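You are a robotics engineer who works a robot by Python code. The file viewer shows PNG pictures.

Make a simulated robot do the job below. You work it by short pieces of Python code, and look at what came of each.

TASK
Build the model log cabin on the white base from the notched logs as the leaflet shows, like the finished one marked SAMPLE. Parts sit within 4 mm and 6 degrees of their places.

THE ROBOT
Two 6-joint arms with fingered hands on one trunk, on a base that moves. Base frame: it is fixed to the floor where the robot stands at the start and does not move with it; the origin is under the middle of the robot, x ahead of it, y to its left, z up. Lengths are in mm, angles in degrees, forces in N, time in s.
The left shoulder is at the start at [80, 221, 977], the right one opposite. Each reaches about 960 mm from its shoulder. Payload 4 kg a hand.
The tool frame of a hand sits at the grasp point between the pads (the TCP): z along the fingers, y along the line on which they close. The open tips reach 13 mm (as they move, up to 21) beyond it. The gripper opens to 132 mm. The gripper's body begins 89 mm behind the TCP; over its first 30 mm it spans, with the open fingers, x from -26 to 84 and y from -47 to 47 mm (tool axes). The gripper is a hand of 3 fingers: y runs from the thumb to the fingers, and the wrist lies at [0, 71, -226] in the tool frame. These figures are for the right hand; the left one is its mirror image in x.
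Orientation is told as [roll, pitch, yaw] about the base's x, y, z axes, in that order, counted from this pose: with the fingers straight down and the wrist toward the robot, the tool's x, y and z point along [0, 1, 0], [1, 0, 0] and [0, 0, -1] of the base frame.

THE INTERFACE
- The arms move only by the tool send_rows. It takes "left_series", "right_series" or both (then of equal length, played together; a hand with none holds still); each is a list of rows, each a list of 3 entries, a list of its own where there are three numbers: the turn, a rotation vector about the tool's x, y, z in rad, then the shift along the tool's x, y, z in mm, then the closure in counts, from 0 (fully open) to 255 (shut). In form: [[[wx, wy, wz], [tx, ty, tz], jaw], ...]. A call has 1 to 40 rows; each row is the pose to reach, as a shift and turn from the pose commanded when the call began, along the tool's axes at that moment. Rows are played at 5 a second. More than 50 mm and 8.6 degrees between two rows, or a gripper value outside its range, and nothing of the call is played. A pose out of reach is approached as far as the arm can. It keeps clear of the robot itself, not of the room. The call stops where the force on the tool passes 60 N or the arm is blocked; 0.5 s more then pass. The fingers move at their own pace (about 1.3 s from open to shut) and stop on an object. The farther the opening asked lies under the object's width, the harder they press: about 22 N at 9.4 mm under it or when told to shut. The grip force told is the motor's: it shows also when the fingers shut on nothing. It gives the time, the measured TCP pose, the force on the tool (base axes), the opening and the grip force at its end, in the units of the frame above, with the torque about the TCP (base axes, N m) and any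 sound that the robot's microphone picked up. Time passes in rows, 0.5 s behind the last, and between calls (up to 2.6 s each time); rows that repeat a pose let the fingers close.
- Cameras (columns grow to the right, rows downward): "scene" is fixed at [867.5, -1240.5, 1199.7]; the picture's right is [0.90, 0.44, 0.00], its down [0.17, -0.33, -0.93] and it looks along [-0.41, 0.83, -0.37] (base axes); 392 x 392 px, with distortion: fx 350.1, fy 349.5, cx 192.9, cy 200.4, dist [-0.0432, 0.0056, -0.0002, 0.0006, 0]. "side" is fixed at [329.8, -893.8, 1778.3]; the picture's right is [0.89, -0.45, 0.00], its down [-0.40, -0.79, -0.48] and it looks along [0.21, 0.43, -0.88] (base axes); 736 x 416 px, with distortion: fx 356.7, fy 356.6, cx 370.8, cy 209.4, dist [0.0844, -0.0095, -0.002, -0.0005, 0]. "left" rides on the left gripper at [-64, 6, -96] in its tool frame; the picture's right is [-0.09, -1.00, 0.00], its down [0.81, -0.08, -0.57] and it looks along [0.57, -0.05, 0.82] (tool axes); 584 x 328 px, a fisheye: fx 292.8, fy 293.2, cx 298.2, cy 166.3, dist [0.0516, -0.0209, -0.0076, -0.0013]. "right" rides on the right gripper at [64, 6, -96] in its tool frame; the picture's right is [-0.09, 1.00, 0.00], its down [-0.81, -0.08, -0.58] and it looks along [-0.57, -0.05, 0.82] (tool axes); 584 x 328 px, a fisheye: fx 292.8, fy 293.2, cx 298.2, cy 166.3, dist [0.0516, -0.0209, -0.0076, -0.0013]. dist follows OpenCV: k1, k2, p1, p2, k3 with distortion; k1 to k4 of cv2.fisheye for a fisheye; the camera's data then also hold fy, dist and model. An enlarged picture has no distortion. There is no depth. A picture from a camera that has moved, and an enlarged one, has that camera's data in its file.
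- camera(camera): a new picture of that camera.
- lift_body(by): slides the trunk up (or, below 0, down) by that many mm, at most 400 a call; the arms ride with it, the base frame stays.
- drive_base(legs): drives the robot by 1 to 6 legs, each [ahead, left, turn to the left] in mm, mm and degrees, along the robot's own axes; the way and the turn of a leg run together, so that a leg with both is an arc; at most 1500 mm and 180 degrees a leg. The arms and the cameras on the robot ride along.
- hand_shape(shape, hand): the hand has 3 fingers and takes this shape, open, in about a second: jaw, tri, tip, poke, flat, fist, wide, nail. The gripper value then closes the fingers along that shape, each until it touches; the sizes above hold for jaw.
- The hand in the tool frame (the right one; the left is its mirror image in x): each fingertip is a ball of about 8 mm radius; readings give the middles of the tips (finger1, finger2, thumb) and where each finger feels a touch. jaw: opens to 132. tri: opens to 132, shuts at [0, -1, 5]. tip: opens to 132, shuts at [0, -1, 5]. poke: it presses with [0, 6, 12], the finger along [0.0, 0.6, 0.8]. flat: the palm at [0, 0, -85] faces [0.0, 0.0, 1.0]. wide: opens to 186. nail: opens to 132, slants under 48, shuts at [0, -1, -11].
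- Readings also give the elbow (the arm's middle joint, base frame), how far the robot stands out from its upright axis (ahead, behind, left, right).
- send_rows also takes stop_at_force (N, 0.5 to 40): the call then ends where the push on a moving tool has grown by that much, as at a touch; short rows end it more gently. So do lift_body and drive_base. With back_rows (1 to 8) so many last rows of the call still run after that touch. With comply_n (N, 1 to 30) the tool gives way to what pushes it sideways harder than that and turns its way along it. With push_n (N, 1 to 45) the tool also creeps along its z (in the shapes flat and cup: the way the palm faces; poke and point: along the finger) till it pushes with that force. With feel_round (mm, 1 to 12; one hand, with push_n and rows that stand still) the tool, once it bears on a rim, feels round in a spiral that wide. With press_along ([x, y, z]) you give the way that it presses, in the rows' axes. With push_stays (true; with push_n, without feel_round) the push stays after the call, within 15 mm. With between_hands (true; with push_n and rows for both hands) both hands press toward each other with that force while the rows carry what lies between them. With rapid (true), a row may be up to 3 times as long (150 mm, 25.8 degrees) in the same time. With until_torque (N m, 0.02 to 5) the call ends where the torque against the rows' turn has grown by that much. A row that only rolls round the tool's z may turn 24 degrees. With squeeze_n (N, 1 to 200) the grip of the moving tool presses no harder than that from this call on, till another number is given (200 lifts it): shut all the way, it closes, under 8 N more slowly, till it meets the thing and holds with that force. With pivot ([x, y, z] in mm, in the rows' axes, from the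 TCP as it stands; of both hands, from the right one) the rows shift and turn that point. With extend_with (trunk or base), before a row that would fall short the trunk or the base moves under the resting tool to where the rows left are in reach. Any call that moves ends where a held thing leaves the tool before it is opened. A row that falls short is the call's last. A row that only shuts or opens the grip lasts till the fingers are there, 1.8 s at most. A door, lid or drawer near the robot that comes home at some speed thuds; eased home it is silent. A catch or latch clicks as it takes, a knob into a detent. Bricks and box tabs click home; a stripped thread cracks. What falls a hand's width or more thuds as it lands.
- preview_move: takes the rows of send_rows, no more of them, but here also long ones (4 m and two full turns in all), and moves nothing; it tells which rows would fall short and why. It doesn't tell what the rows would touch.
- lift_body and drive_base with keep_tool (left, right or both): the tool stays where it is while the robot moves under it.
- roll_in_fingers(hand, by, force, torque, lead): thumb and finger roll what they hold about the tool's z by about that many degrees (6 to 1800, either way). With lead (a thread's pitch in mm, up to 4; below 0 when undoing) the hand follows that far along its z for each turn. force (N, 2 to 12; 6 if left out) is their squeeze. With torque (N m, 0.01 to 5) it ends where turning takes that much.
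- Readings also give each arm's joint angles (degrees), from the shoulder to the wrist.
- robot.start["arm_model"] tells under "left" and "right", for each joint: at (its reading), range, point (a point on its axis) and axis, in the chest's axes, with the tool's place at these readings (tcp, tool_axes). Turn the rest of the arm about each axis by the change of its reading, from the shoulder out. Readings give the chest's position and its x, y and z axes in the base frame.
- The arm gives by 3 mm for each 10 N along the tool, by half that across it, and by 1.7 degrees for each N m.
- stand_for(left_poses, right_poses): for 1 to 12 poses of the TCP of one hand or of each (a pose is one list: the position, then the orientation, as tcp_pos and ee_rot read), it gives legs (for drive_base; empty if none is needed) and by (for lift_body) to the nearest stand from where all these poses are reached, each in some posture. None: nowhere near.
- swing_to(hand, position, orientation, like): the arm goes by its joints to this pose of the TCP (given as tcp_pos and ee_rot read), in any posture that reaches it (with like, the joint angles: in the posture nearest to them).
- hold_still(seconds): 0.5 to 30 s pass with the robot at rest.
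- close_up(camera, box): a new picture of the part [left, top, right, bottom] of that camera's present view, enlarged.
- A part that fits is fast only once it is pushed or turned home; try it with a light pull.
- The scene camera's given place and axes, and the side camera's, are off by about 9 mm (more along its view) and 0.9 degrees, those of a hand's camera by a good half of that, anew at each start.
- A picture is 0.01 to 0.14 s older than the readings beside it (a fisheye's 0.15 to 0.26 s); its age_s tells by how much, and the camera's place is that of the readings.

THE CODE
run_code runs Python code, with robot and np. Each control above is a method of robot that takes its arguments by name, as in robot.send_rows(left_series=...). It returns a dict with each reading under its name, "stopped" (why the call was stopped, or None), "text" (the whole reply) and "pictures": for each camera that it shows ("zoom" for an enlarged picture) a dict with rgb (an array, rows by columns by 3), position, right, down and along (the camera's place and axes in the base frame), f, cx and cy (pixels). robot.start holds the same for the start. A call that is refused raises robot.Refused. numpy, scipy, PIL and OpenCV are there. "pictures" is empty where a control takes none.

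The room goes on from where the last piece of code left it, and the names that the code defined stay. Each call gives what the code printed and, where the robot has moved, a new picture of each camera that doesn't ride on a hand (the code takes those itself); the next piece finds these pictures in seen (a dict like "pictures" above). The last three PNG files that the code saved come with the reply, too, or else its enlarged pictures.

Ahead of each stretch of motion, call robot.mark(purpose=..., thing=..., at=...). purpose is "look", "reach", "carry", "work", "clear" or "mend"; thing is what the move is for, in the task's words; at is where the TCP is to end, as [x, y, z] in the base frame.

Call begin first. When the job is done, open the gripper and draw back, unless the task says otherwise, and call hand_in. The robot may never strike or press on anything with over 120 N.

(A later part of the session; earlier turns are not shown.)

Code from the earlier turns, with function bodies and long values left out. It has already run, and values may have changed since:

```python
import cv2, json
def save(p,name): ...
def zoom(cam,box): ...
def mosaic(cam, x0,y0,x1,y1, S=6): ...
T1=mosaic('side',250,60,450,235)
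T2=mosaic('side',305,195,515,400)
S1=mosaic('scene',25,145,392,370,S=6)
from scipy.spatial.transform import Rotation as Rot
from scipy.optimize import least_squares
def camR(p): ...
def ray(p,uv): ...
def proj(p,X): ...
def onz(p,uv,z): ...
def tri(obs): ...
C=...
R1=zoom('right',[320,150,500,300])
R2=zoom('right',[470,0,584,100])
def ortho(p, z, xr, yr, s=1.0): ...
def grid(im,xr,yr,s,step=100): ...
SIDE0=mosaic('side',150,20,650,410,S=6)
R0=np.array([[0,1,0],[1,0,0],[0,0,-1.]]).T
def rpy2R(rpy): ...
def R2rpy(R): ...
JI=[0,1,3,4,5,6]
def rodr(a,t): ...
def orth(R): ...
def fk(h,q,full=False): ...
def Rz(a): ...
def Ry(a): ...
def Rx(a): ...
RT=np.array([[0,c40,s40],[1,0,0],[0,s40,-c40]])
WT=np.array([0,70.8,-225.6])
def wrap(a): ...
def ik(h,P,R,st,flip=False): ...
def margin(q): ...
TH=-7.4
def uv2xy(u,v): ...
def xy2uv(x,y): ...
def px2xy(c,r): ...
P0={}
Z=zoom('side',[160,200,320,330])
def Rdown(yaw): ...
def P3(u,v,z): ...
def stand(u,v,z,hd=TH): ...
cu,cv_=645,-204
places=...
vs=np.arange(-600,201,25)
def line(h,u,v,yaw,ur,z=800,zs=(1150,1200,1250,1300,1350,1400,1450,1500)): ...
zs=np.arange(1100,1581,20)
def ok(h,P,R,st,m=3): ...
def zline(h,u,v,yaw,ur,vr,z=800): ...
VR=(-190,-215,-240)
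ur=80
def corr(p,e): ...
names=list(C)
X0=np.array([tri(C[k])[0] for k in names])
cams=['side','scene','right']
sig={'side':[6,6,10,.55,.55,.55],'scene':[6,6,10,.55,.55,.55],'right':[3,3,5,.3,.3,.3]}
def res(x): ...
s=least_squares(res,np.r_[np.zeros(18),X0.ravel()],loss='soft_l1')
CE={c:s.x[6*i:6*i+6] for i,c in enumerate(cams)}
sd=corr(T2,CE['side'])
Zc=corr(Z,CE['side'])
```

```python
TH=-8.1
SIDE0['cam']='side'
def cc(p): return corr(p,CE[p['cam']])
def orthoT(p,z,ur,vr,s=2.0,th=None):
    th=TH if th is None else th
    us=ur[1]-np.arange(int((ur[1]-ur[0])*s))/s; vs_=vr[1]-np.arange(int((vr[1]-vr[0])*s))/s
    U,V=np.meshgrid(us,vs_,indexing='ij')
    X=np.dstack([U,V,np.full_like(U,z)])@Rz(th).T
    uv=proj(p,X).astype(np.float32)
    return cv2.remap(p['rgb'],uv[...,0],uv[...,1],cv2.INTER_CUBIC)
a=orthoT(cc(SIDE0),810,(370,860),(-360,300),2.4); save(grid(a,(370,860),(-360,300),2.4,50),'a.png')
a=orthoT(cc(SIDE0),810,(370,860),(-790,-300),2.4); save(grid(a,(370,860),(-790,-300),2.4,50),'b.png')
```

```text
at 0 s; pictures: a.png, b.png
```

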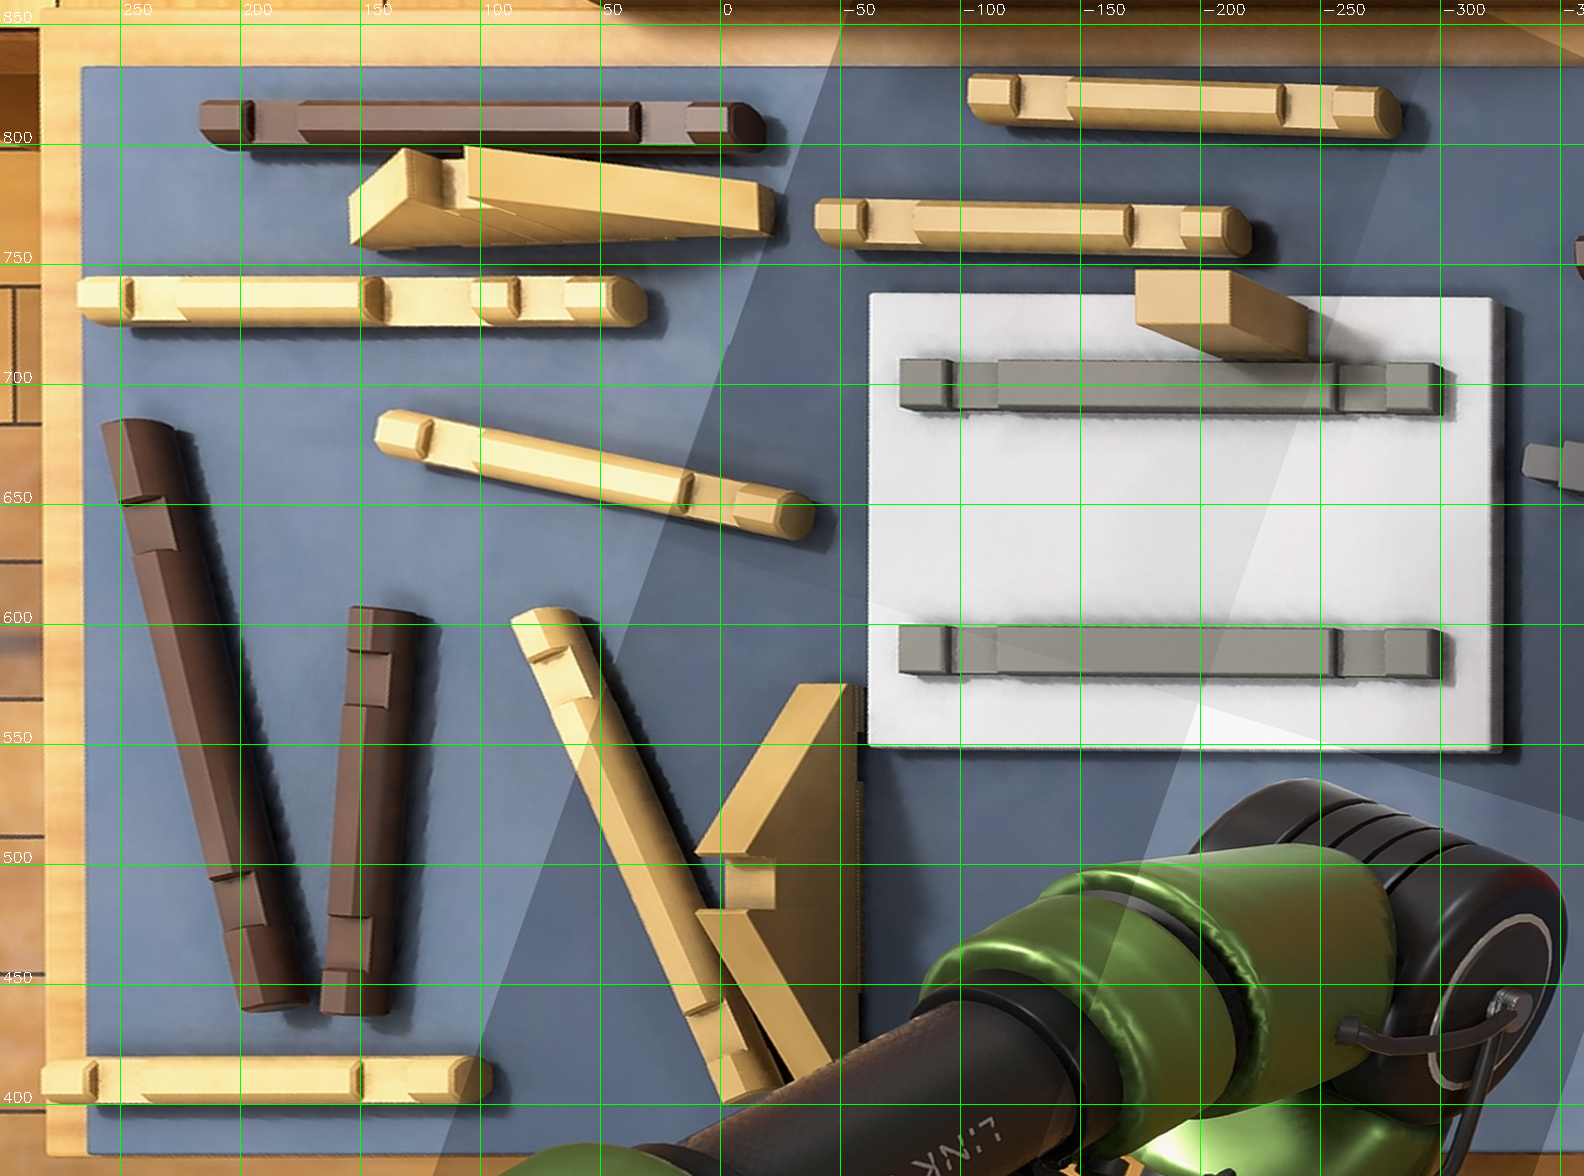

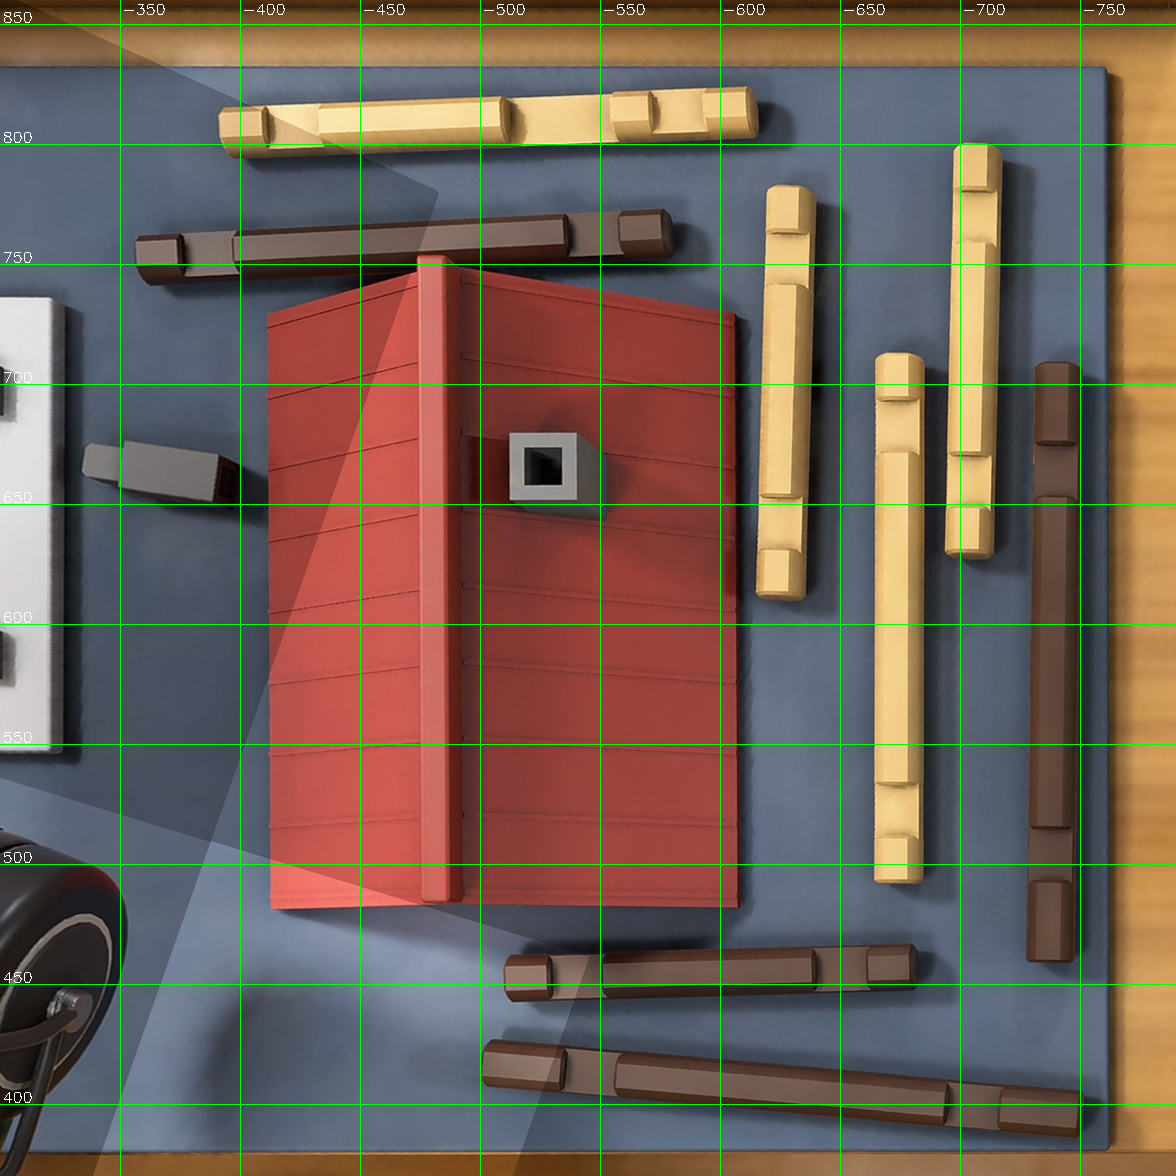

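```python
from scipy import ndimage as ndi
ZM=788.8
a8=10*np.tan(np.pi/8)
OCT=np.array([(10,-a8),(10,a8),(a8,10),(-a8,10),(-10,a8),(-10,-a8),(-a8,-10),(a8,-10)])
LOGD={'S':(170,55),'L':(220,80),'X':(250,80),'W':(220,80)}
NW=11.3
def log_edges(kind,flip=False):
    """edges (A,B,n1,n2) in the log frame: x along, z up. W: cut at +x, on top"""
    Lg,nc=LOGD[kind]; h=Lg/2; E=[]; ch=1.5
    spans=[(-h+ch,-nc-NW-1.5),(-nc+NW+1.5,nc-NW-1.5),(nc+NW+1.5,h-ch)]
    nrm=[np.array([0,np.cos(i*np.pi/4),np.sin(i*np.pi/4)]) for i in range(8)]  # face i between vertex i and i+1
    for i in range(8):
        y,z=OCT[i]; sp=spans if abs(z)>5 else [(-h+ch,h-ch)]
        if kind=='W' and z>0:
            sp=[s for s in sp if s[1]<0 or s[0]>56]+([(-nc+NW+1.5,7)] if abs(z)>5 else [(-h+ch,7),(56,h-ch)])
        for s in sp: E.append((np.array([s[0],y,z]),np.array([s[1],y,z]),nrm[i-1],nrm[i]))
    for sx in (-1,1):
        for i in range(8):
            p,q=OCT[i],OCT[(i+1)%8]; k=(10-ch)/10
            nch=(nrm[i]+np.array([sx,0,0]))/2**.5
            E.append((np.array([sx*h,*(p*k)]),np.array([sx*h,*(q*k)]),np.array([sx,0,0.]),nch))
            E.append((np.array([sx*(h-ch),*p]),np.array([sx*(h-ch),*q]),nrm[i],nch))
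    return E
def pose2T(x,y,z,yaw,pitch=0,roll=0):
    T=np.eye(4); T[:3,:3]=Rz(yaw)@Ry(pitch)@Rx(roll); T[:3,3]=(x,y,z); return T
def tf(T,X): return np.asarray(X)@T[:3,:3].T+T[:3,3]
def vis_edges(E,T,p):
    o=np.array(p['position']); out=[]
    for A,B,n1,n2 in E:
        m=tf(T,(A+B)/2); d=o-m; d/=np.linalg.norm(d)
        if max(d@(T[:3,:3]@n1),d@(T[:3,:3]@n2))>0.03: out.append((A,B))
    return out
def draw(im,p,E,T,col=(0,255,0),S=1):
    for A,B in vis_edges(E,T,p):
        X=tf(T,np.linspace(A,B,8))
        if ((X-p['position'])@camR(p)[2]).min()<20: continue
        uv=(proj(p,X)+0.5)*S-0.5
        if np.abs(uv).max()>2e4: continue
        cv2.polylines(im,[np.round(uv*16).astype(np.int32)],False,col,1,cv2.LINE_AA,4)
    return im
# first poses from the top view: (u, v, direction in table frame)
def pu(c,r): return np.array([860-r/2.4,300-c/2.4])
def pv(c,r): return np.array([860-r/2.4,-300-c/2.4])
E0={'DS1':(pu(334,1013),pu(360,606),'S'),'DL1':(pu(200,119),pu(728,121),'L'),'DX1':(pu(254,1008),pu(111,421),'X'),'LS1':(pu(42,1079),pu(450,1077),'S'),
'LS2':(pu(378,424),pu(777,508),'S'),'LS3':(pu(816,217),pu(1224,225),'S'),'LS4':(pu(968,92),pu(1376,106),'S'),'LL1':(pu(733,1100),pu(519,616),'L'),'W1':(pu(79,297),pu(607,298),'W'),
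'W2':(pv(220,126),pv(748,107),'W'),'DL2':(pv(136,257),pv(664,229),'L'),'LS5':(pv(777,594),pv(788,186),'S'),'LS6':(pv(968,552),pv(976,144),'S'),'LL2':(pv(896,881),pv(898,353),'L'),
'DX2':(pv(1049,961),pv(1056,362),'X'),'DS2':(pv(505,976),pv(912,963),'S'),'DX3':(pv(484,1061),pv(1080,1110),'X')}
PART={}
for k,(a,b,kind) in E0.items():
    c=uv2xy(*(a+b)/2); d=b-a
    PART[k]=dict(kind=kind,p=np.array([c[0],c[1],ZM+10,np.degrees(np.arctan2(d[1],d[0]))+TH]))
    print(k,(a+b)/2,round(PART[k]['p'][3]-TH,1),round(np.linalg.norm(d),1))
def overlay(p,keys=None,S=1,extra=()):
    q=cc(p); im=cv2.resize(p['rgb'],None,fx=S,fy=S,interpolation=cv2.INTER_CUBIC) if S!=1 else p['rgb'].copy()
    for k in (keys if keys is not None else PART): draw(im,q,log_edges(PART[k]['kind']),pose2T(*PART[k]['p']),S=S)
    for E,T in extra: draw(im,q,E,T,(255,0,255),S=S)
    return im
save(overlay(S1)[350:1200,100:1500],'a.png')
```

```text
DS1 [522.7 155.4] -3.7 169.9
DL1 [810.  106.7] -90.2 220.0
DX1 [562.3 224. ] 13.7 251.7
LS1 [410.8 197.5] -89.7 170.0
LS2 [665.8  59.4] -101.9 169.9
LS3 [ 767.9 -125. ] -91.1 170.0
LS4 [ 818.8 -188.3] -92.0 170.1
LL1 [502.5  39.2] 23.9 220.5
W1 [736.  157.1] -90.1 220.0
W2 [ 811.5 -501.7] -87.9 220.1
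DL2 [ 758.8 -466.7] -87.0 220.3
LS5 [ 697.5 -626. ] -1.5 170.1
LS6 [ 715. -705.] -1.1 170.0
LL2 [ 602.9 -673.8] -0.2 220.0
DX2 [ 584.4 -738.5] -0.7 249.6
DS2 [ 456.  -595.2] -88.2 169.7
DX3 [ 407.7 -625.8] -94.7 249.2
at 0 s; pictures: a.png
```

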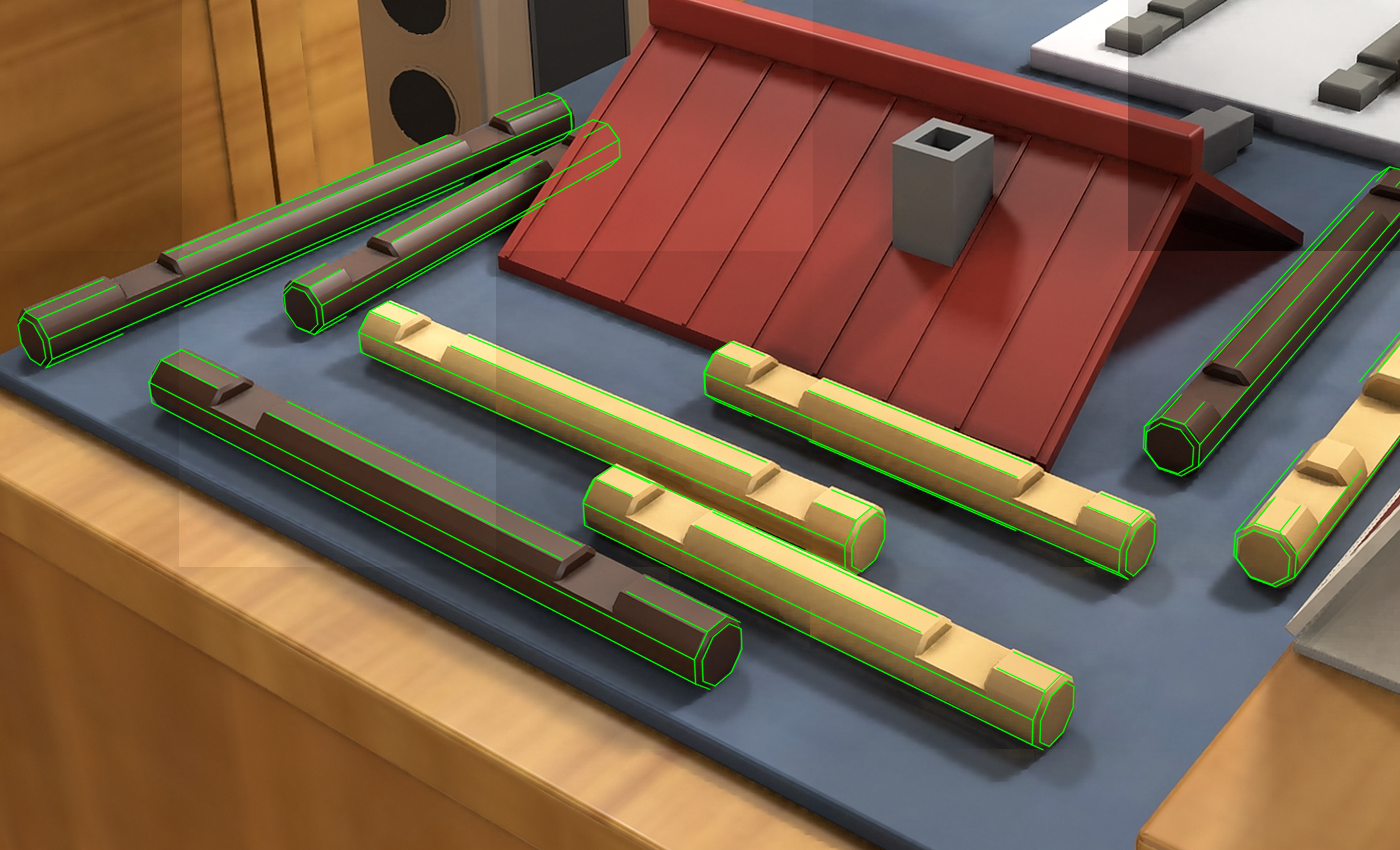

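```python
CU,CV=644.0,-190.5
zs=np.arange(1160,1561,20)
def mline(h,u,v,yaw,ur,vr,z):
    s=''
    for zz in zs:
        r=ik(h,P3(u,v,z),Rdown(yaw+TH),stand(ur,vr,zz))
        if r is None: s+='.'; continue
        q,E,W=r; m=min(margin(q),(q[2]-22)/2)
        if xy2uv(*E[:2])[0]>290 and E[2]<890: m=-1
        s+='.' if m<1 else str(min(9,int(m)))
    return s
def table(items,ur,VR):
    print(' '*20+'  '.join(''.join('|' if z%100==0 else ' ' for z in zs) for vr in VR))
    for n,h,u,v,y,z in items: print(f'{n:9s}{h[0]} {y:5.0f}   '+'  '.join(mline(h,u,v,y,ur,vr,z) for vr in VR))
items=[('DS1','left',523,155,-94,790),('DS1+','left',523,155,-94,880),('lft','left',CU,CV+80,-90,800),('lft+','left',CU,CV+80,-90,880),('rgt','left',CU,CV-80,-90,800),
('DS1','left',523,155,86,790),('DS1+','left',523,155,86,880),('lft','left',CU,CV+80,90,800),('lft+','left',CU,CV+80,90,880),
('DS2','right',456,-620,2,790),('DS2+','right',456,-620,2,880),('rgt','right',CU,CV-80,90,800),('rgt+','right',CU,CV-80,90,880),
('DS2','right',456,-620,-178,790),('DS2+','right',456,-620,-178,880),('rgt','right',CU,CV-80,-90,800),('rgt+','right',CU,CV-80,-90,880),
('DL1','left',810,156,180,790),('DL1+','left',810,156,180,880),('front','left',CU+55,CV+50,180,810),('front+','left',CU+55,CV+50,180,890),('back','left',CU-55,CV+50,180,810)]
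table(items,85,(-30,10,50,90))
```

```text
|    |    |    |       |    |    |    |       |    |    |    |       |    |    |    |   
DS1      l   -94   ........3589999999999  .........247999999999  ..........14699999999  ...........1479999999
DS1+     l   -94   ............146999999  ..............3589999  ...............258999  ................25899
lft      l   -90   .........3761........  ........45...........  ......2..............  .....................
lft+     l   -90   .............3761....  ............45.......  ..........2..........  .....................
rgt      l   -90   .....................  .....................  .....................  .....................
DS1      l    86   .......25799999999999  .....1469999999999999  ....35899999999999999  ..1469999999999999999
DS1+     l    86   ...........1468999999  ..........25799999999  ........1469999999999  .......25799999999999
lft      l    90   ..9999999999999971...  ..99999999999997.....  .99999999999995......  99999999999961.......
lft+     l    90   579999999999999999997  89999999999999999997.  9999999999999999995..  999999999999999961...
DS2      r     2   ............147996...  ...........258971....  ..........37972......  ........3695.........
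DS2+     r     2   .................2599  ................37995  ..............25995..  ............14873....
rgt      r    90   .....247999999999997.  ....3579999999999997.  ....6899999999999997.  ....9999999999999996.
rgt+     r    90   .........247999999999  .......13579999999999  ......136899999999999  .....2469999999999999
DS2      r  -178   899999999999999999999  99999999999999999998.  9999999999999999993..  99999999999999994....
DS2+     r  -178   ..2479999999999999999  .13689999999999999999  135799999999999999999  357999999999999999997
rgt      r   -90   ......14689999999995.  .......1469999999982.  ........24699999995..  .........258999996...
rgt+     r   -90   ..........14689999999  ...........1469999999  ............246999999  .............25899999
DL1      l   180   .....................  ........112234.......  22333445667871.......  5667789999983........
DL1+     l   180   .....................  .............112341..  .11122233445567894...  44455667788999996....
front    l   180   .999999999999982.....  99999999999984.......  999999999973.........  999999974............
front+   l   180   99999999999999999982.  999999999999999984...  9999999999999973.....  9999999999974........
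back     l   180   ....99999999999999981  ...9999999999999995..  ..9999999999999971...  9999999999999971.....
at 0 s; pictures: none, as the robot has not moved
```

```python
items=[('DS1','right',523,155,86,790),('DS1+','right',523,155,86,860),('lft','right',CU,CV+80,90,800),('lft+','right',CU,CV+80,90,870),
('DS2','right',456,-620,2,790),('DS2+','right',456,-620,2,840),('rgt','right',CU,CV-80,90,800),('rgt+','right',CU,CV-80,90,880),
('DL1','left',810,156,180,790),('DL1+','left',810,156,180,880),('back','left',CU-55,CV+50,180,810),('back+','left',CU-55,CV+50,180,880)]
table(items,85,(40,60,80,100))
print()
items=[('DL2','right',760,-435,183,790),('DL2+','right',760,-435,183,880),('front','right',CU+55,CV+32,180,810),('front','right',CU+55,CV,180,870),
('LS3','right',768,-125,179,790),('LS4','right',819,-188,178,790),('LS3','left',768,-125,179,790),('LS4','left',819,-188,178,790),
('LS5','right',698,-626,88.5,790),('LS6','right',735,-705,89,790),('LL2','right',600,-674,90,790),('DX2','right',584,-738,89,790),('DX3','right',408,-626,-5,790),('DX3','right',408,-600,175,790),
('W2','right',813,-452,182,790),('W2+','right',813,-452,182,860),('rgt','right',CU,CV-80,90,820),('rgt+','right',CU,CV-80,90,920),('lft','right',CU,CV+80,90,820),('lft+','right',CU,CV+80,90,920),
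('LS2','left',666,59,168,790),('LS1','left',411,220,180,790),('W1','left',736,157,180,790),('LL1','left',502,39,-66,790),('LL1+','left',502,39,-66,880),('DX1','left',562,224,-76,790),('G1','left',772,63,180,820),('G2','left',492,-50,90,820),
('lft','left',CU,CV+80,90,820),('lft+','left',CU,CV+80,90,940),('rgt','left',CU,CV-80,90,820),('rgt+','left',CU,CV-80,90,960),
('front','left',CU+55,CV-6,180,830),('front+','left',CU+55,CV-6,180,920),('back','left',CU-55,CV,180,830),('back+','left',CU-55,CV,180,920),('roof','left',603,-508,-90,855),('mid','left',CU,CV,180,950)]
table(items,85,(-300,-325,-350,-375))
```

```text
|    |    |    |       |    |    |    |       |    |    |    |       |    |    |    |   
DS1      r    86   .............2782....  .............1597....  .............14896...  ..............37994..
DS1+     r    86   ................1495.  .................3794  .................2698  .................2599
lft      r    90   .......1368999999981.  .......2479999999993.  ......13689999999995.  ......24799999999996.
lft+     r    90   ...........2479999999  ..........13589999999  ..........24799999999  .........136899999999
DS2      r     2   ..........25995......  .........25895.......  ........15884........  .......15872.........
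DS2+     r     2   ............147972...  ............36972....  ...........3696......  ..........3685.......
rgt      r    90   ....5799999999999997.  ....6999999999999997.  ....8999999999999997.  ....9999999999999996.
rgt+     r    90   ......135799999999999  ......246999999999999  .....1368999999999999  ....13579999999999999
DL1      l   180   11222334456772.......  3334455678996........  5556678899984........  6778999999972........
DL1+     l   180   ....11122333455675...  122233344556678984...  334445566778999971...  45566778899999995....
back     l   180   ..9999999999999994...  .9999999999999995....  .999999999999995.....  999999999999984......
back+    l   180   999999999999999999997  999999999999999999971  99999999999999999971.  9999999999999999961..

                      |    |    |    |       |    |    |    |       |    |    |    |       |    |    |    |   
DL2      r   183   ..............123....  .......1122334565....  ..222334455678993....  ..44556678999997.....
DL2+     r   183   ...................12  ...........1112234467  ....11122233445667996  122233445566778999994
front    r   180   999999999999983......  99999999999972.......  999999999995.........  99999999972..........
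front    r   180   9999999999999999995..  999999999999999995...  99999999999999984....  9999999999999972.....
LS3      r   179   9999862..............  99752................  53...................  .....................
LS4      r   178   999852...............  8752.................  3....................  .....................
LS3      l   179   .....................  .....................  .....................  .....................
LS4      l   178   .....11223344........  ...........11........  .....................  .....................
LS5      r    88   ..579999999999995....  ..358999999999995....  ..246899999999995....  ...24799999999995....
LS6      r    89   .9999999999995.......  .9999999999996.......  .89999999999972......  .68999999999983......
LL2      r    90   ....99999999999999998  ....79999999999999999  ....58999999999999999  ....36899999999999999
DX2      r    89   ....99999999999999997  ...999999999999999999  ...799999999999999999  ...579999999999999999
DX3      r    -5   ..................159  ..................148  ...................48  ...................47
DX3      r   175   ....25899999999999999  ....12233455667899999  .....................  .................1123
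W2       r   182   .....................  ..........1224.......  ..111222344572.......  2333445567896........
W2+      r   182   .....................  .............11231...  ......11122334565....  11222334455667883....
rgt      r    90   ..........147995.....  ..........14895......  ..........2684.......  .........1472........
rgt+     r    90   ...............147995  ...............14895.  ...............2684..  ..............1472...
lft      r    90   .....................  .....................  .....................  .....................
lft+     r    90   .....................  .....................  .....................  .....................
LS2      l   168   ....99999999999999992  ....9999999999999997.  ....9999999999999994.  ....999999999999997..
LS1      l   180   589999999999999999999  589999999999999999999  689999999999999999999  689999999999999999999
W1       l   180   ..99999999999983.....  .99999999999995......  .9999999999996.......  9999999999996........
LL1      l   -66   ........1358999999999  .......13589999999999  ......135899999999999  .....1358999999999999
LL1+     l   -66   .............24799999  ............247999999  ...........2479999999  ..........24799999999
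DX1      l   -76   ....9999999999999994.  ....999999999999997..  ...9999999999999982..  ...999999999999994...
G1       l   180   .4455667889999995....  .6778899999999983....  8899999999999995.....  9999999999999972.....
G2       l    90   ..........14699999999  ...........1469999999  ............147999999  .............25799999
lft      l    90   .....1358999999999996  ......146899999999995  .......24799999999994  ........3579999999982
lft+     l    90   ...........1358999999  ............146899999  .............24799999  ..............3579999
rgt      l    90   ...899999999999999981  ...699999999999999993  ...579999999999999995  ....57999999999999995
rgt+     l    90   .......24689999999999  ........2469999999999  .........257999999999  .........135799999999
front    l   180   ....44556677899999999  ....11223344556789999  ...........1122334568  ...................12
front+   l   180   ..1122233445566788999  ........1122233445667  ...............111223  .....................
back     l   180   234456678899999999999  .11223344556778999999  ........1122233455678  ...................12
back+    l   180   ....23345567789999999  ......112233455667889  ............111223344  .....................
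roof     l   -90   .....................  ..........11.........  ...........15........  ............264......
mid      l   180   ....11223344556778999  .........112223344556  .................1122  .....................
at 0 s; pictures: none, as the robot has not moved
```

```python
import time
ST=dict(robot.start)
def upd(r,show=True):
    for k,v in r.items():
        if k not in('pictures',): ST[k]=v
    if show: brief(r)
    return r
def brief(r):
    s=f"t={r.get('time_s')} stopped={r.get('stopped')}"
    for h in('left','right'):
        if h+'_tcp_pos' in r:
            p=np.array(r[h+'_tcp_pos']); e=np.array(r[h+'_ee_rot'])
            s+=f"\n {h[0]} uvz={np.r_[xy2uv(*p[:2]),p[2]]} rpy={e-[0,0,TH]} F={r.get(h+'_wrist_force')} w={r.get(h+'_grip_width')} g={r.get(h+'_gripper_force')} q={np.array(r[h+'_joint angles'])[JI]}"
    for k in r:
        if 'sound' in k or 'touch' in k or 'heard' in k: s+=f"\n {k}: {r[k]}"
    if 'chest position' in r: s+=f"\n chest {r['chest position']} base {r['robot x, y, heading']}"
    print(s)
def cur(h): return np.array(ST[h+'_tcp_pos'],float),rpy2R(ST[h+'_ee_rot'])
def curq(h): return np.array(ST[h+'_joint angles'])[JI]
def curst():
    x,y,hd=ST['robot x, y, heading']; return (x,y,hd,ST['chest position'][2])
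def mark(purpose,thing,at): robot.mark(purpose=purpose,thing=thing,at=[float(round(a,1)) for a in at])
def drive_leg(u,v):
    x,y,hd,_=curst(); d=np.r_[uv2xy(u,v)-[x,y],0]; turn=TH-hd
    a=Rz(-hd-turn/2)@d
    return [float(a[0]),float(a[1]),float(turn)]
mark('reach','short dark log',cur('right')[0]+[0,0,485])
r=upd(robot.lift_body(by=400)); print(r['text'])
if not r['stopped']:
    r=upd(robot.lift_body(by=85))
if not r['stopped']:
    leg=drive_leg(85,60); print(leg)
    p=cur('right')[0]; mark('reach','short dark log',Rz(TH)@p+np.r_[uv2xy(85,60),0])
    r=upd(robot.drive_base(legs=[leg])); print(r['text'])
print(xy2uv(*curst()[:2]))
```

```text
t=5.4 stopped=None
 l uvz=[430.7 754.4 941.6] rpy=[ 21.5 -19.4   4.3] F=[-0.3, -0.9, 0.7] w=131.9 g=0.0 q=[  41.    35.2   73.4  -29.1 -110.   -43.7]
 r uvz=[ 275.2 -309.1 1431.5] rpy=[-0.1  0.1  8.1] F=[0.7, 0.7, -0.3] w=131.9 g=0.1 q=[ 30.1  78.4 129.3  20.8 114.8 -14.8]
 chest [3.9, -0.2, 1375.2] base [-0.0, 1.7, 0.1]
time_s: 5.4
left_tcp_pos: [532.7, 686.2, 941.6]
left_ee_rot: [21.5, -19.4, -3.8]
left_wrist_force: [-0.3, -0.9, 0.7]
left_ft_torque: [0.02, -0.02, 0.01]
left_grip_width: 131.9
left_gripper_force: 0.0
left_shape: jaw
left_fingertips: [[-12.1, 74.0, 5.5], [12.3, 74.0, 4.5], [0.1, -74.7, 4.1]]
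left_joint angles: [41.0, 35.2, 0.0, 73.4, -29.1, -110.0, -43.7]
left_elbow: [266.3, 380.2, 1088.2]
right_tcp_pos: [228.9, -344.8, 1431.5]
right_ee_rot: [-0.1, 0.1, 0.0]
right_wrist_force: [0.7, 0.7, -0.3]
right_ft_torque: [0.02, -0.05, 0.0]
right_grip_width: 131.9
right_gripper_force: 0.1
right_shape: jaw
right_fingertips: [[12.3, 74.1, 5.4], [-11.9, 73.7, 5.9], [0.3, -74.5, 4.6]]
right_joint angles: [30.1, 78.4, 0.0, 129.3, 20.8, 114.8, -14.8]
right_elbow: [405.6, -408.0, 1338.7]
trunk travel left (down, up): [-629.0, 211.0]
robot x, y, heading: [-0.0, 1.7, 0.1]
stands out: [616.0, 290.0, 705.0, 484.0]
chest position: [3.9, -0.2, 1375.2]
chest axes: [[1.0, 0.0, -0.0028], [0.0, 1.0, -0.0003], [0.0028, 0.0003, 1.0]]
t=7.1 stopped=None
 l uvz=[ 430.3  753.9 1026.3] rpy=[ 21.5 -19.4   4.3] F=[-0.1, 0.8, -0.1] w=131.9 g=0.2 q=[  41.    35.2   73.3  -29.1 -109.9  -43.7]
 r uvz=[ 276.1 -309.3 1516.7] rpy=[0.  0.1 8.1] F=[-0.5, -0.1, 0.7] w=131.9 g=0.0 q=[ 30.1  78.4 129.3  20.8 114.8 -14.9]
 chest [4.9, 0.9, 1460.2] base [-0.0, 1.7, 0.1]
[89.1908992144564, 52.073305322136626, -8.2]
t=9.1 stopped=None
 l uvz=[ 616.9  745.4 1028.3] rpy=[ 21.6 -19.6  -4. ] F=[-0.3, 0.0, -1.0] w=131.9 g=0.1 q=[  41.1   35.1   73.7  -29.1 -110.1  -43.9]
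 r uvz=[ 310.3 -288.2 1518.4] rpy=[-0.1 -0.1 -0.2] F=[-0.3, -0.5, 0.1] w=131.9 g=0.0 q=[ 30.3  78.6 129.4  20.9 114.7 -15. ]
 chest [94.1, 46.7, 1460.9] base [92.8, 51.1, -8.0]
time_s: 9.1
left_tcp_pos: [715.8, 651.0, 1028.3]
left_ee_rot: [21.6, -19.6, -12.1]
left_wrist_force: [-0.3, 0.0, -1.0]
left_ft_torque: [-0.03, -0.02, 0.0]
left_grip_width: 131.9
left_gripper_force: 0.1
left_shape: jaw
left_fingertips: [[-12.1, 74.0, 5.5], [12.3, 74.0, 4.5], [0.1, -74.7, 4.1]]
left_joint angles: [41.1, 35.1, 0.0, 73.7, -29.1, -110.1, -43.9]
left_elbow: [408.9, 386.3, 1178.7]
right_tcp_pos: [266.6, -329.0, 1518.4]
right_ee_rot: [-0.1, -0.1, -8.3]
right_wrist_force: [-0.3, -0.5, 0.1]
right_ft_torque: [0.0, 0.01, 0.02]
right_grip_width: 131.9
right_gripper_force: 0.0
right_shape: jaw
right_fingertips: [[12.3, 74.1, 5.4], [-11.9, 73.7, 5.9], [0.3, -74.5, 4.6]]
right_joint angles: [30.3, 78.6, 0.0, 129.4, 20.9, 114.7, -15.0]
right_elbow: [432.5, -416.8, 1424.1]
trunk travel left (down, up): [-714.0, 126.0]
robot x, y, heading: [92.8, 51.1, -8.0]
stands out: [614.0, 290.0, 705.0, 486.0]
chest position: [94.1, 46.7, 1460.9]
chest axes: [[0.9897, -0.1431, -0.0017], [0.1431, 0.9897, 0.0001], [0.0016, -0.0003, 1.0]]
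[84.7 63.7]
at 9 s; pictures: scene, side
```

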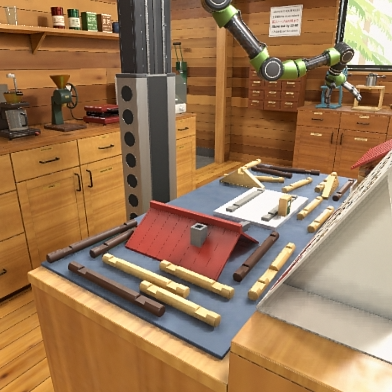

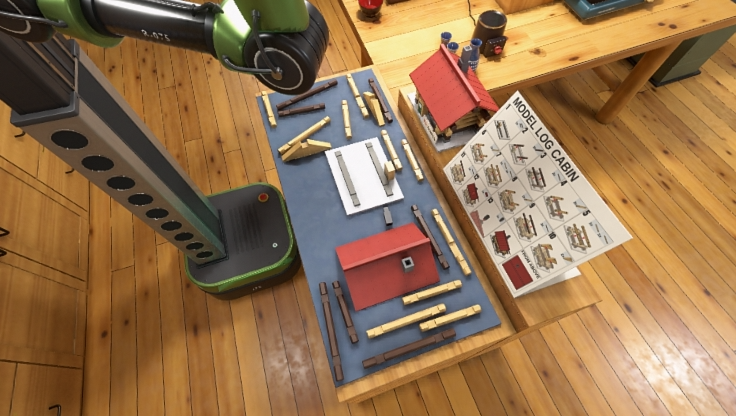

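```python
def fki(h,q,st):
    s=1 if h=='left' else -1
    B=Rz(st[2]); o=np.array([st[0],st[1],st[3]]); S=np.array([77.3,220.8*s,0])
    A=Rz(s*q[0])@Ry(-q[1]); E=S+A@np.array([38,0,-375.]); A2=A@Ry(-q[2]); W=E+A2@np.array([-38,0,-342.])
    R=A2@Rz(s*q[3])@Ry(-q[4])@Rz(s*q[5])@RT
    return B@(W-R@WT)+o,B@R,B@E+o,B@W+o
def U(P): return Rz(-TH)@np.asarray(P,float)
st=curst()
print(fki('right',curq('right'),st)[0],cur('right')[0])
for tgt,yaw in (((560,-190,1010),120),((540,-120,1000),120),((520,-190,1050),125)):
    P=P3(*tgt); R=Rdown(yaw+TH); q1=ik('right',P,R,st)[0]; q0=curq('right'); print(tgt,q1)
for t in np.linspace(0,1,11):
    p,R_,E,W=fki('right',q0+(q1-q0)*t,st); a=cur('right')[0]; d=(P-a)/np.linalg.norm(P-a)
    print(round(t,1),U(p),U(W),U(E),round(np.linalg.norm(np.cross(p-a,d))))
r=robot.preview_move(right_series=[[[0,0,0],[0,0,10],0]]); print(r['text']); print(r.keys())
```

```text
[ 263.6 -322.6 1518.1] [ 266.6 -329.  1518.4]
(560, -190, 1010) [  -4.4    2.2  119.6  -36.   -99.7 -128.9]
(540, -120, 1000) [ -15.9    0.5  119.7  -40.1 -104.6 -120. ]
(520, -190, 1050) [  -4.4   -1.   130.9  -34.8 -104.  -137.1]
0.0 [ 306.5 -282.2 1518.1] [ 376.8 -281.8 1743.8] [ 486.6 -345.7 1424. ] 7
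0.1 [ 254.5 -221.9 1545.7] [ 416.  -284.7 1706.5] [ 489.6 -321.8 1372.4] 84
0.2 [ 245.8 -173.3 1619. ] [ 451.2 -281.1 1664.7] [ 484.5 -295.4 1322.5] 136
0.3 [ 298.8 -146.3 1702.8] [ 481.  -271.6 1619.2] [ 471.  -268.1 1275.3] 184
0.4 [ 409.8 -141.2 1754. ] [ 504.4 -257.1 1571. ] [ 449.5 -241.1 1231.6] 258
0.5 [ 551.4 -150.8 1738.1] [ 520.5 -238.7 1520.8] [ 420.3 -215.8 1192.4] 346
0.6 [ 680.4 -165.8 1643.5] [ 528.7 -217.5 1469.7] [ 384.2 -193.6 1158.4] 405
0.7 [ 754.4 -179.3 1486.8] [ 528.5 -194.9 1418.7] [ 342.1 -175.6 1130.1] 398
0.8 [ 747.7 -188.2 1306.8] [ 520.1 -172.2 1368.8] [ 295.4 -162.7 1108.3] 314
0.9 [ 661.1 -192.1 1149.3] [ 503.5 -150.8 1320.7] [ 245.4 -155.5 1093.2] 169
1.0 [ 520. -190. 1050.] [ 479.4 -132.  1275.6] [ 193.6 -154.5 1085.3] 0
every row is in reach
right fingertips at the last pose, as now bent (base frame): [[342.0, -327.0, 1503.0], [339.0, -351.0, 1503.0], [193.0, -318.0, 1504.0]]
dict_keys(['stopped', 'text', 'every row is in reach', 'right fingertips at the last pose, as now bent (base frame)', 'pictures'])
at 9 s; pictures: scene, side
```

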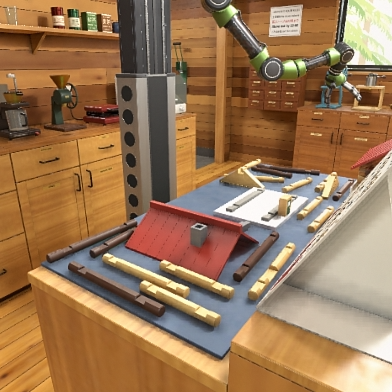

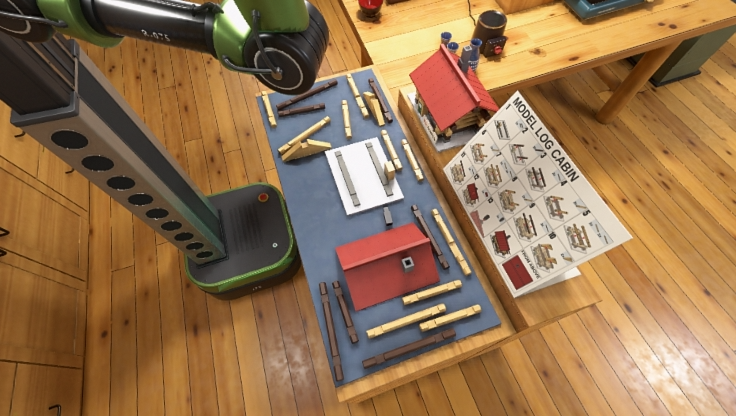

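```python
from scipy.optimize import minimize
Pend=P3(540,-150,1010); Rend=Rdown(118+TH); q1=ik('right',Pend,Rend,st)[0]; q0=curq('right'); print(q1)
def dev(qa,qb):
    ps=np.array([fki('right',qa+(qb-qa)*t,st)[0] for t in np.linspace(0,1,15)]); a,b=ps[0],ps[-1]; d=(b-a)/np.linalg.norm(b-a)
    s=np.clip((ps-a)@d,0,np.linalg.norm(b-a)); return np.linalg.norm(ps-a-s[:,None]*d,axis=1).max()
qm0=q0+(q1-q0)*0.55; qm0[4]=-14
def cost(x):
    q=qm0.copy(); q[[0,1,2,3,5]]+=x
    return max(dev(q0,q),dev(q,q1),172)+0.01*np.sum(x**2)
o=minimize(cost,np.zeros(5),method='Nelder-Mead',options=dict(maxiter=600,initial_simplex=np.vstack([np.zeros(5),np.eye(5)*8])))
qm=qm0.copy(); qm[[0,1,2,3,5]]+=o.x; print(qm,dev(q0,qm),dev(qm,q1),U(fki('right',qm,st)[0]))
def q7(q): return [float(q[0]),float(q[1]),0.0]+[float(a) for a in q[2:]]
def swing(h,P,R,q): return upd(robot.swing_to(hand=h,position=[float(a) for a in P],orientation=[float(a) for a in R2rpy(R)],like=q7(q)))
```

```text
[ -11.3    0.5  121.6  -39.5 -104.5 -123. ]
[ -4.5  14.7 138.6   0.3 -14.  -64. ] 172.00000000018346 171.99146677334284 [ 585.5  -40.8 1588. ]
at 9 s; pictures: none, as the robot has not moved
```

```python
qm=np.array([3.0,22,136,-8,-14,-66]); print(dev(q0,qm),dev(qm,q1))
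if max(dev(q0,qm),dev(qm,q1))>185: qm=qm0.copy(); qm[[0,1,2,3,5]]+=o.x
Pm,Rm,_,_=fki('right',qm,st)
mark('reach','short dark log',Pend)
r=swing('right',Pm,Rm,qm)
if not r['stopped'] and curq('right')[4]<10:
    r=swing('right',Pend,Rend,q1)
time.sleep(1.0)
r=robot.camera(camera='right'); print(r['text']); print(r.keys())
save(cv2.resize(r['pictures']['right']['rgb'],None,fx=2,fy=2,interpolation=cv2.INTER_CUBIC),'a.png')
```

```text
186.23542361861166 176.3139014813329
Traceback (most recent call last):
  File "code20", line 6, in <module>
    r=swing('right',Pm,Rm,qm)
  File "code19", line 14, in swing
    def swing(h,P,R,q): return upd(robot.swing_to(hand=h,position=[float(a) for a in P],orientation=[float(a) for a in R2rpy(R)],like=q7(q)))
                                   ~~~~~~~~~~~~~~^^^^^^^^^^^^^^^^^^^^^^^^^^^^^^^^^^^^^^^^^^^^^^^^^^^^^^^^^^^^^^^^^^^^^^^^^^^^^^^^^^^^^^^^^^^
Refused: it found no way there; nothing moved
at 9 s; pictures: scene, side
```

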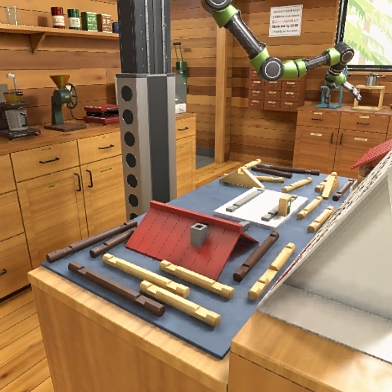

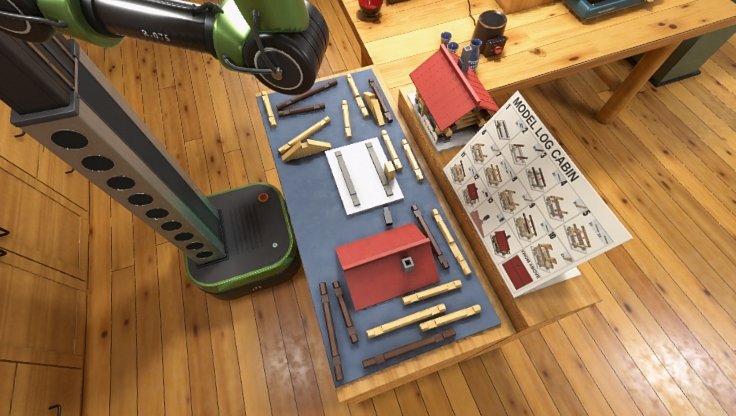

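```python
def rel_rows(h,poses,jaws,base=None):
    P,R=cur(h) if base is None else base
    rows=[]
    for (p,r),j in zip(poses,jaws):
        rows.append([[float(a) for a in Rot.from_matrix(R.T@r).as_rotvec()],[float(a) for a in R.T@(p-P)],float(np.clip(j,0,255))])
    return rows
for t in np.linspace(0,1,6):
    p,R_,E,W=fki('right',q0+(qm-q0)*t,st); print(U(p),U(W))
ts=np.linspace(0,1,31)[1:]
poses=[fki('right',q0+(q1-q0)*t,st)[:2] for t in ts]
r=robot.preview_move(right_series=rel_rows('right',poses,[0]*len(poses))); print(r['text'])
```

```text
[ 306.5 -282.2 1518.1] [ 376.8 -281.8 1743.8]
[ 248.2 -223.2 1540.1] [ 432.2 -272.8 1680. ]
[ 246.3 -181.3 1616.3] [ 473.2 -247.7 1609.9]
[ 324.  -147.6 1686.3] [ 495.8 -211.6 1536.9]
[ 458.  -103.  1687.5] [ 498.2 -170.7 1464.6]
[ 585.5  -40.8 1588. ] [ 480.7 -131.2 1396.3]
right hand would fall short: row 3, 4, 5, 6, 7, 8, 9, 10, 11, 12, 13, 14, 15, 16, 17, 18, 19, 20, 21, 22, 23, 24, 25, 26, 27, 28, 29, 30 (row 3: the arm would meet the robot's body; short by 23.0 mm and 9.0 degrees; another posture of the arm reaches the last pose; with extend_with the robot looks for a place from which the rows are in reach)
right fingertips at the last pose, as now bent (base frame): [[476.0, -158.0, 1004.0], [499.0, -150.0, 1004.0], [539.0, -294.0, 1005.0]]
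at 9 s; pictures: scene, side
```

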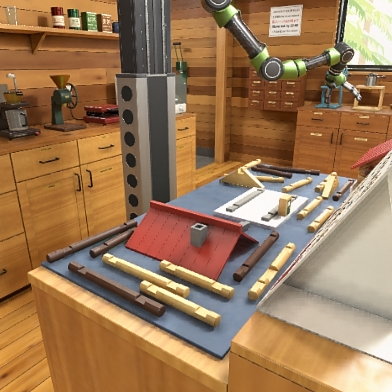

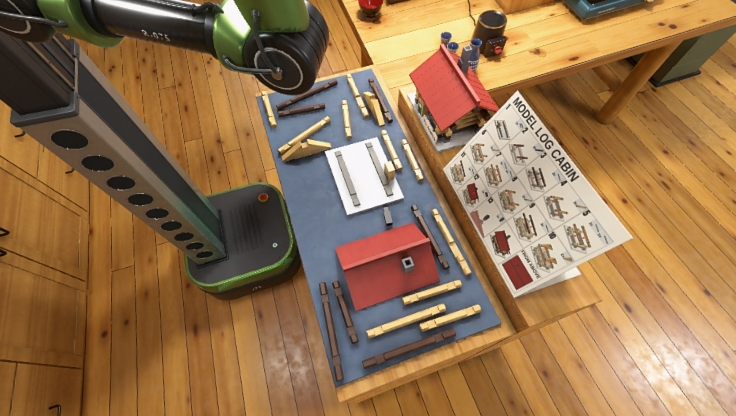

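```python
for qm in ([15,45,105,-5,-20,-65],[15,40,110,-5,-20,-65],[15,35,115,-5,-20,-65],[20,35,110,-5,-20,-50],[15,30,120,-5,-20,-60],[20,25,115,-5,-20,-55]):
    qm=np.array(qm,float)
    poses=[fki('right',q0+(qm-q0)*t,st)[:2] for t in np.linspace(0,1,21)[1:]]+[fki('right',qm+(q1-qm)*t,st)[:2] for t in np.linspace(0,1,19)[1:]]
    r=robot.preview_move(right_series=rel_rows('right',poses,[0]*len(poses)))
    print(qm,round(dev(q0,qm)),round(dev(qm,q1)),U(poses[19][0]),r['text'].split('\n')[0][:260])
```

```text
[ 15.  45. 105.  -5. -20. -65.] 245 174 [ 805.5 -246.8 1666. ] right hand would fall short: row 5, 6, 7, 8, 19 (row 5: the arm would meet the robot's body; short by 23.0 mm and 8.0 degrees; another posture of the arm reaches the last pose; with extend_with the robot looks for a place from which the rows are in reach)
[ 15.  40. 110.  -5. -20. -65.] 237 168 [ 784.4 -241.2 1641.5] right hand would fall short: row 5, 6, 7, 8, 9, 10, 11, 12, 13, 14, 15, 16, 17, 18, 19, 20, 21, 22, 23, 24, 25, 26, 27, 28, 29, 30, 31, 32, 33, 34, 35, 36, 37, 38 (row 5: the arm would meet the robot's body; short by 25.0 mm and 9.0 degrees; another posture of
[ 15.  35. 115.  -5. -20. -65.] 229 163 [ 761.2 -235.  1618.9] right hand would fall short: row 5, 6, 7, 8, 9, 10, 11, 12, 13, 14, 15, 16, 17, 18, 19, 20, 21, 22, 23, 24, 25, 26, 27, 28, 29, 30, 31, 32, 33, 34, 35, 36, 37, 38 (row 5: the arm would meet the robot's body; short by 26.0 mm and 10.0 degrees; another posture o
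[ 20.  35. 110.  -5. -20. -50.] 229 168 [ 771.9 -305.8 1603.5] right hand would fall short: row 18 (row 18: the arm is stretched; short by 46.0 mm and 280.0 degrees; another posture of the arm reaches the last pose; with extend_with the robot looks for a place from which the rows are in reach)
[ 15.  30. 120.  -5. -20. -60.] 217 162 [ 730.9 -230.1 1604.1] right hand would fall short: row 5, 6, 7, 8, 9, 10, 11, 12, 13, 14, 15, 16, 17, 18, 19, 20, 21, 22, 23, 24, 25, 26, 27, 28, 29, 30, 31, 32, 33, 34, 35, 36, 37, 38 (row 5: the arm would meet the robot's body; short by 25.0 mm and 10.0 degrees; another posture o
[ 20.  25. 115.  -5. -20. -55.] 223 148 [ 760.2 -297.  1524.8] right hand would fall short: row 5, 6, 7, 18, 19, 20, 21, 22, 23, 24, 25, 26, 27, 28, 29, 30, 31, 32, 33, 34, 35, 36, 37, 38 (row 5: the arm would meet the robot's body; short by 6.0 mm and 3.0 degrees; another posture of the arm reaches the last pose; with ex
at 9 s; pictures: scene, side
```

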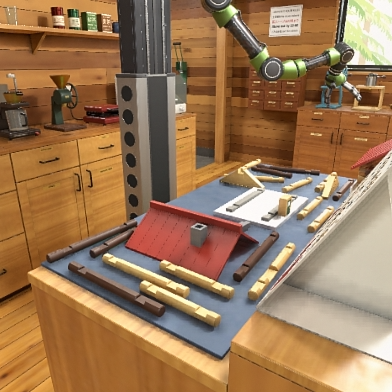

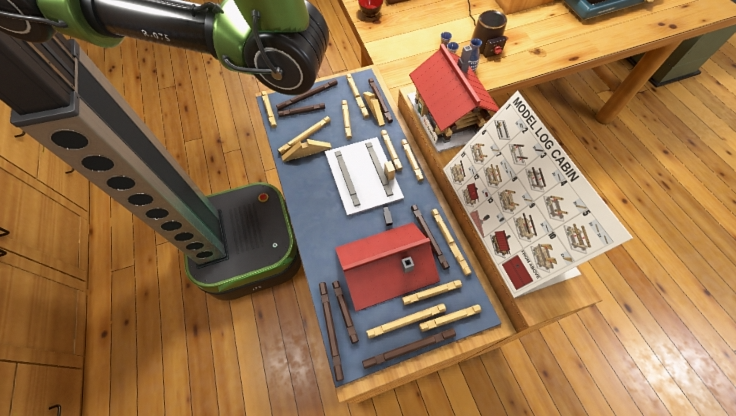

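```python
def rel_rows(h,poses,jaws,base=None):
    P,R=cur(h) if base is None else base
    rows=[]; prev=np.zeros(3)
    for (p,r),j in zip(poses,jaws):
        w=Rot.from_matrix(R.T@r).as_rotvec(); n=np.linalg.norm(w)
        if n>1e-6:
            w2=w*(n-2*np.pi)/n
            if np.linalg.norm(w2-prev)<np.linalg.norm(w-prev): w=w2
        prev=w
        rows.append([[float(a) for a in w],[float(a) for a in R.T@(p-P)],float(np.clip(j,0,255))])
    return rows
def ang(Ra,Rb): return np.degrees(np.linalg.norm(Rot.from_matrix(Ra.T@Rb).as_rotvec()))
def timed(dense,vmax=45,wmax=7.8,a0=0.3,a1=0.16,n=None):
    """dense list of (P,R[,vlimit]) -> index positions of rows; eased at both ends"""
    ds=np.array([max(np.linalg.norm(b[0]-a[0])/(b[2] if len(b)>2 else vmax),ang(a[1],b[1])/wmax,1e-6) for a,b in zip(dense[:-1],dense[1:])])
    S=np.r_[0,np.cumsum(ds)]; Lt=S[-1]
    ss=np.linspace(0,Lt,2000); mid=(ss[1:]+ss[:-1])/2
    v=np.minimum(1,np.minimum(np.sqrt(2*a0*mid),np.sqrt(2*a1*(Lt-mid))))
    t=np.r_[0,np.cumsum(np.diff(ss)/v)]; N=max(int(np.ceil(t[-1])),1) if n is None else n
    sk=np.interp(np.arange(1,N+1)*t[-1]/N,t,ss)
    return np.interp(sk,S,np.arange(len(dense)))
def at(dense,x):
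    i=min(int(x),len(dense)-2); f=x-i; a,b=dense[i],dense[i+1]
    return a[0]+(b[0]-a[0])*f, a[1]@Rot.from_rotvec(Rot.from_matrix(a[1].T@b[1]).as_rotvec()*f).as_matrix()
def jdense(h,qs,n=120):
    """Bezier in joint space, start error blended out"""
    st=curst(); P,R=cur(h); out=[]
    p0,r0=fki(h,qs[0],st)[:2]; dp=P-p0; dw=Rot.from_matrix(R@r0.T).as_rotvec()
    for t in np.linspace(0,1,n):
        c=[np.array(q,float) for q in qs]
        while len(c)>1: c=[a+(b-a)*t for a,b in zip(c[:-1],c[1:])]
        p,r=fki(h,c[0],st)[:2]; out.append((p+dp*(1-t),Rot.from_rotvec(dw*(1-t)).as_matrix()@r))
    return out
def jawc(w): return 255*(1-w/132)
for qa in ([15,15,115,-5,22,-55],[15,10,115,-5,22,-55],[12,8,110,-8,22,-60],[12,10,120,-8,20,-60]):
    qa=np.array(qa,float); qc=(q0+qa)/2+[4,0,-18,0,15,0]
    D=jdense('right',[q0,qc,qa]); ix=timed(D,a1=0.4); poses=[at(D,x) for x in ix]
    r=robot.preview_move(right_series=rel_rows('right',poses[:40],[100]*len(poses)))
    print(qa,len(poses),round(dev(qa,q1)),U(poses[-1][0]),r['text'].split('\n')[0][:260])
```

```text
[ 15.  15. 115.  -5.  22. -55.] 26 192 [ 649.3 -198.2 1511.1] every row is in reach
[ 15.  10. 115.  -5.  22. -55.] 27 182 [ 651.8 -198.8 1469. ] every row is in reach
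[ 12.   8. 110.  -8.  22. -60.] 28 162 [ 691.7 -171.4 1407.5] every row is in reach
[ 12.  10. 120.  -8.  20. -60.] 26 180 [ 638.3 -161.1 1491.4] every row is in reach
at 9 s; pictures: scene, side
```

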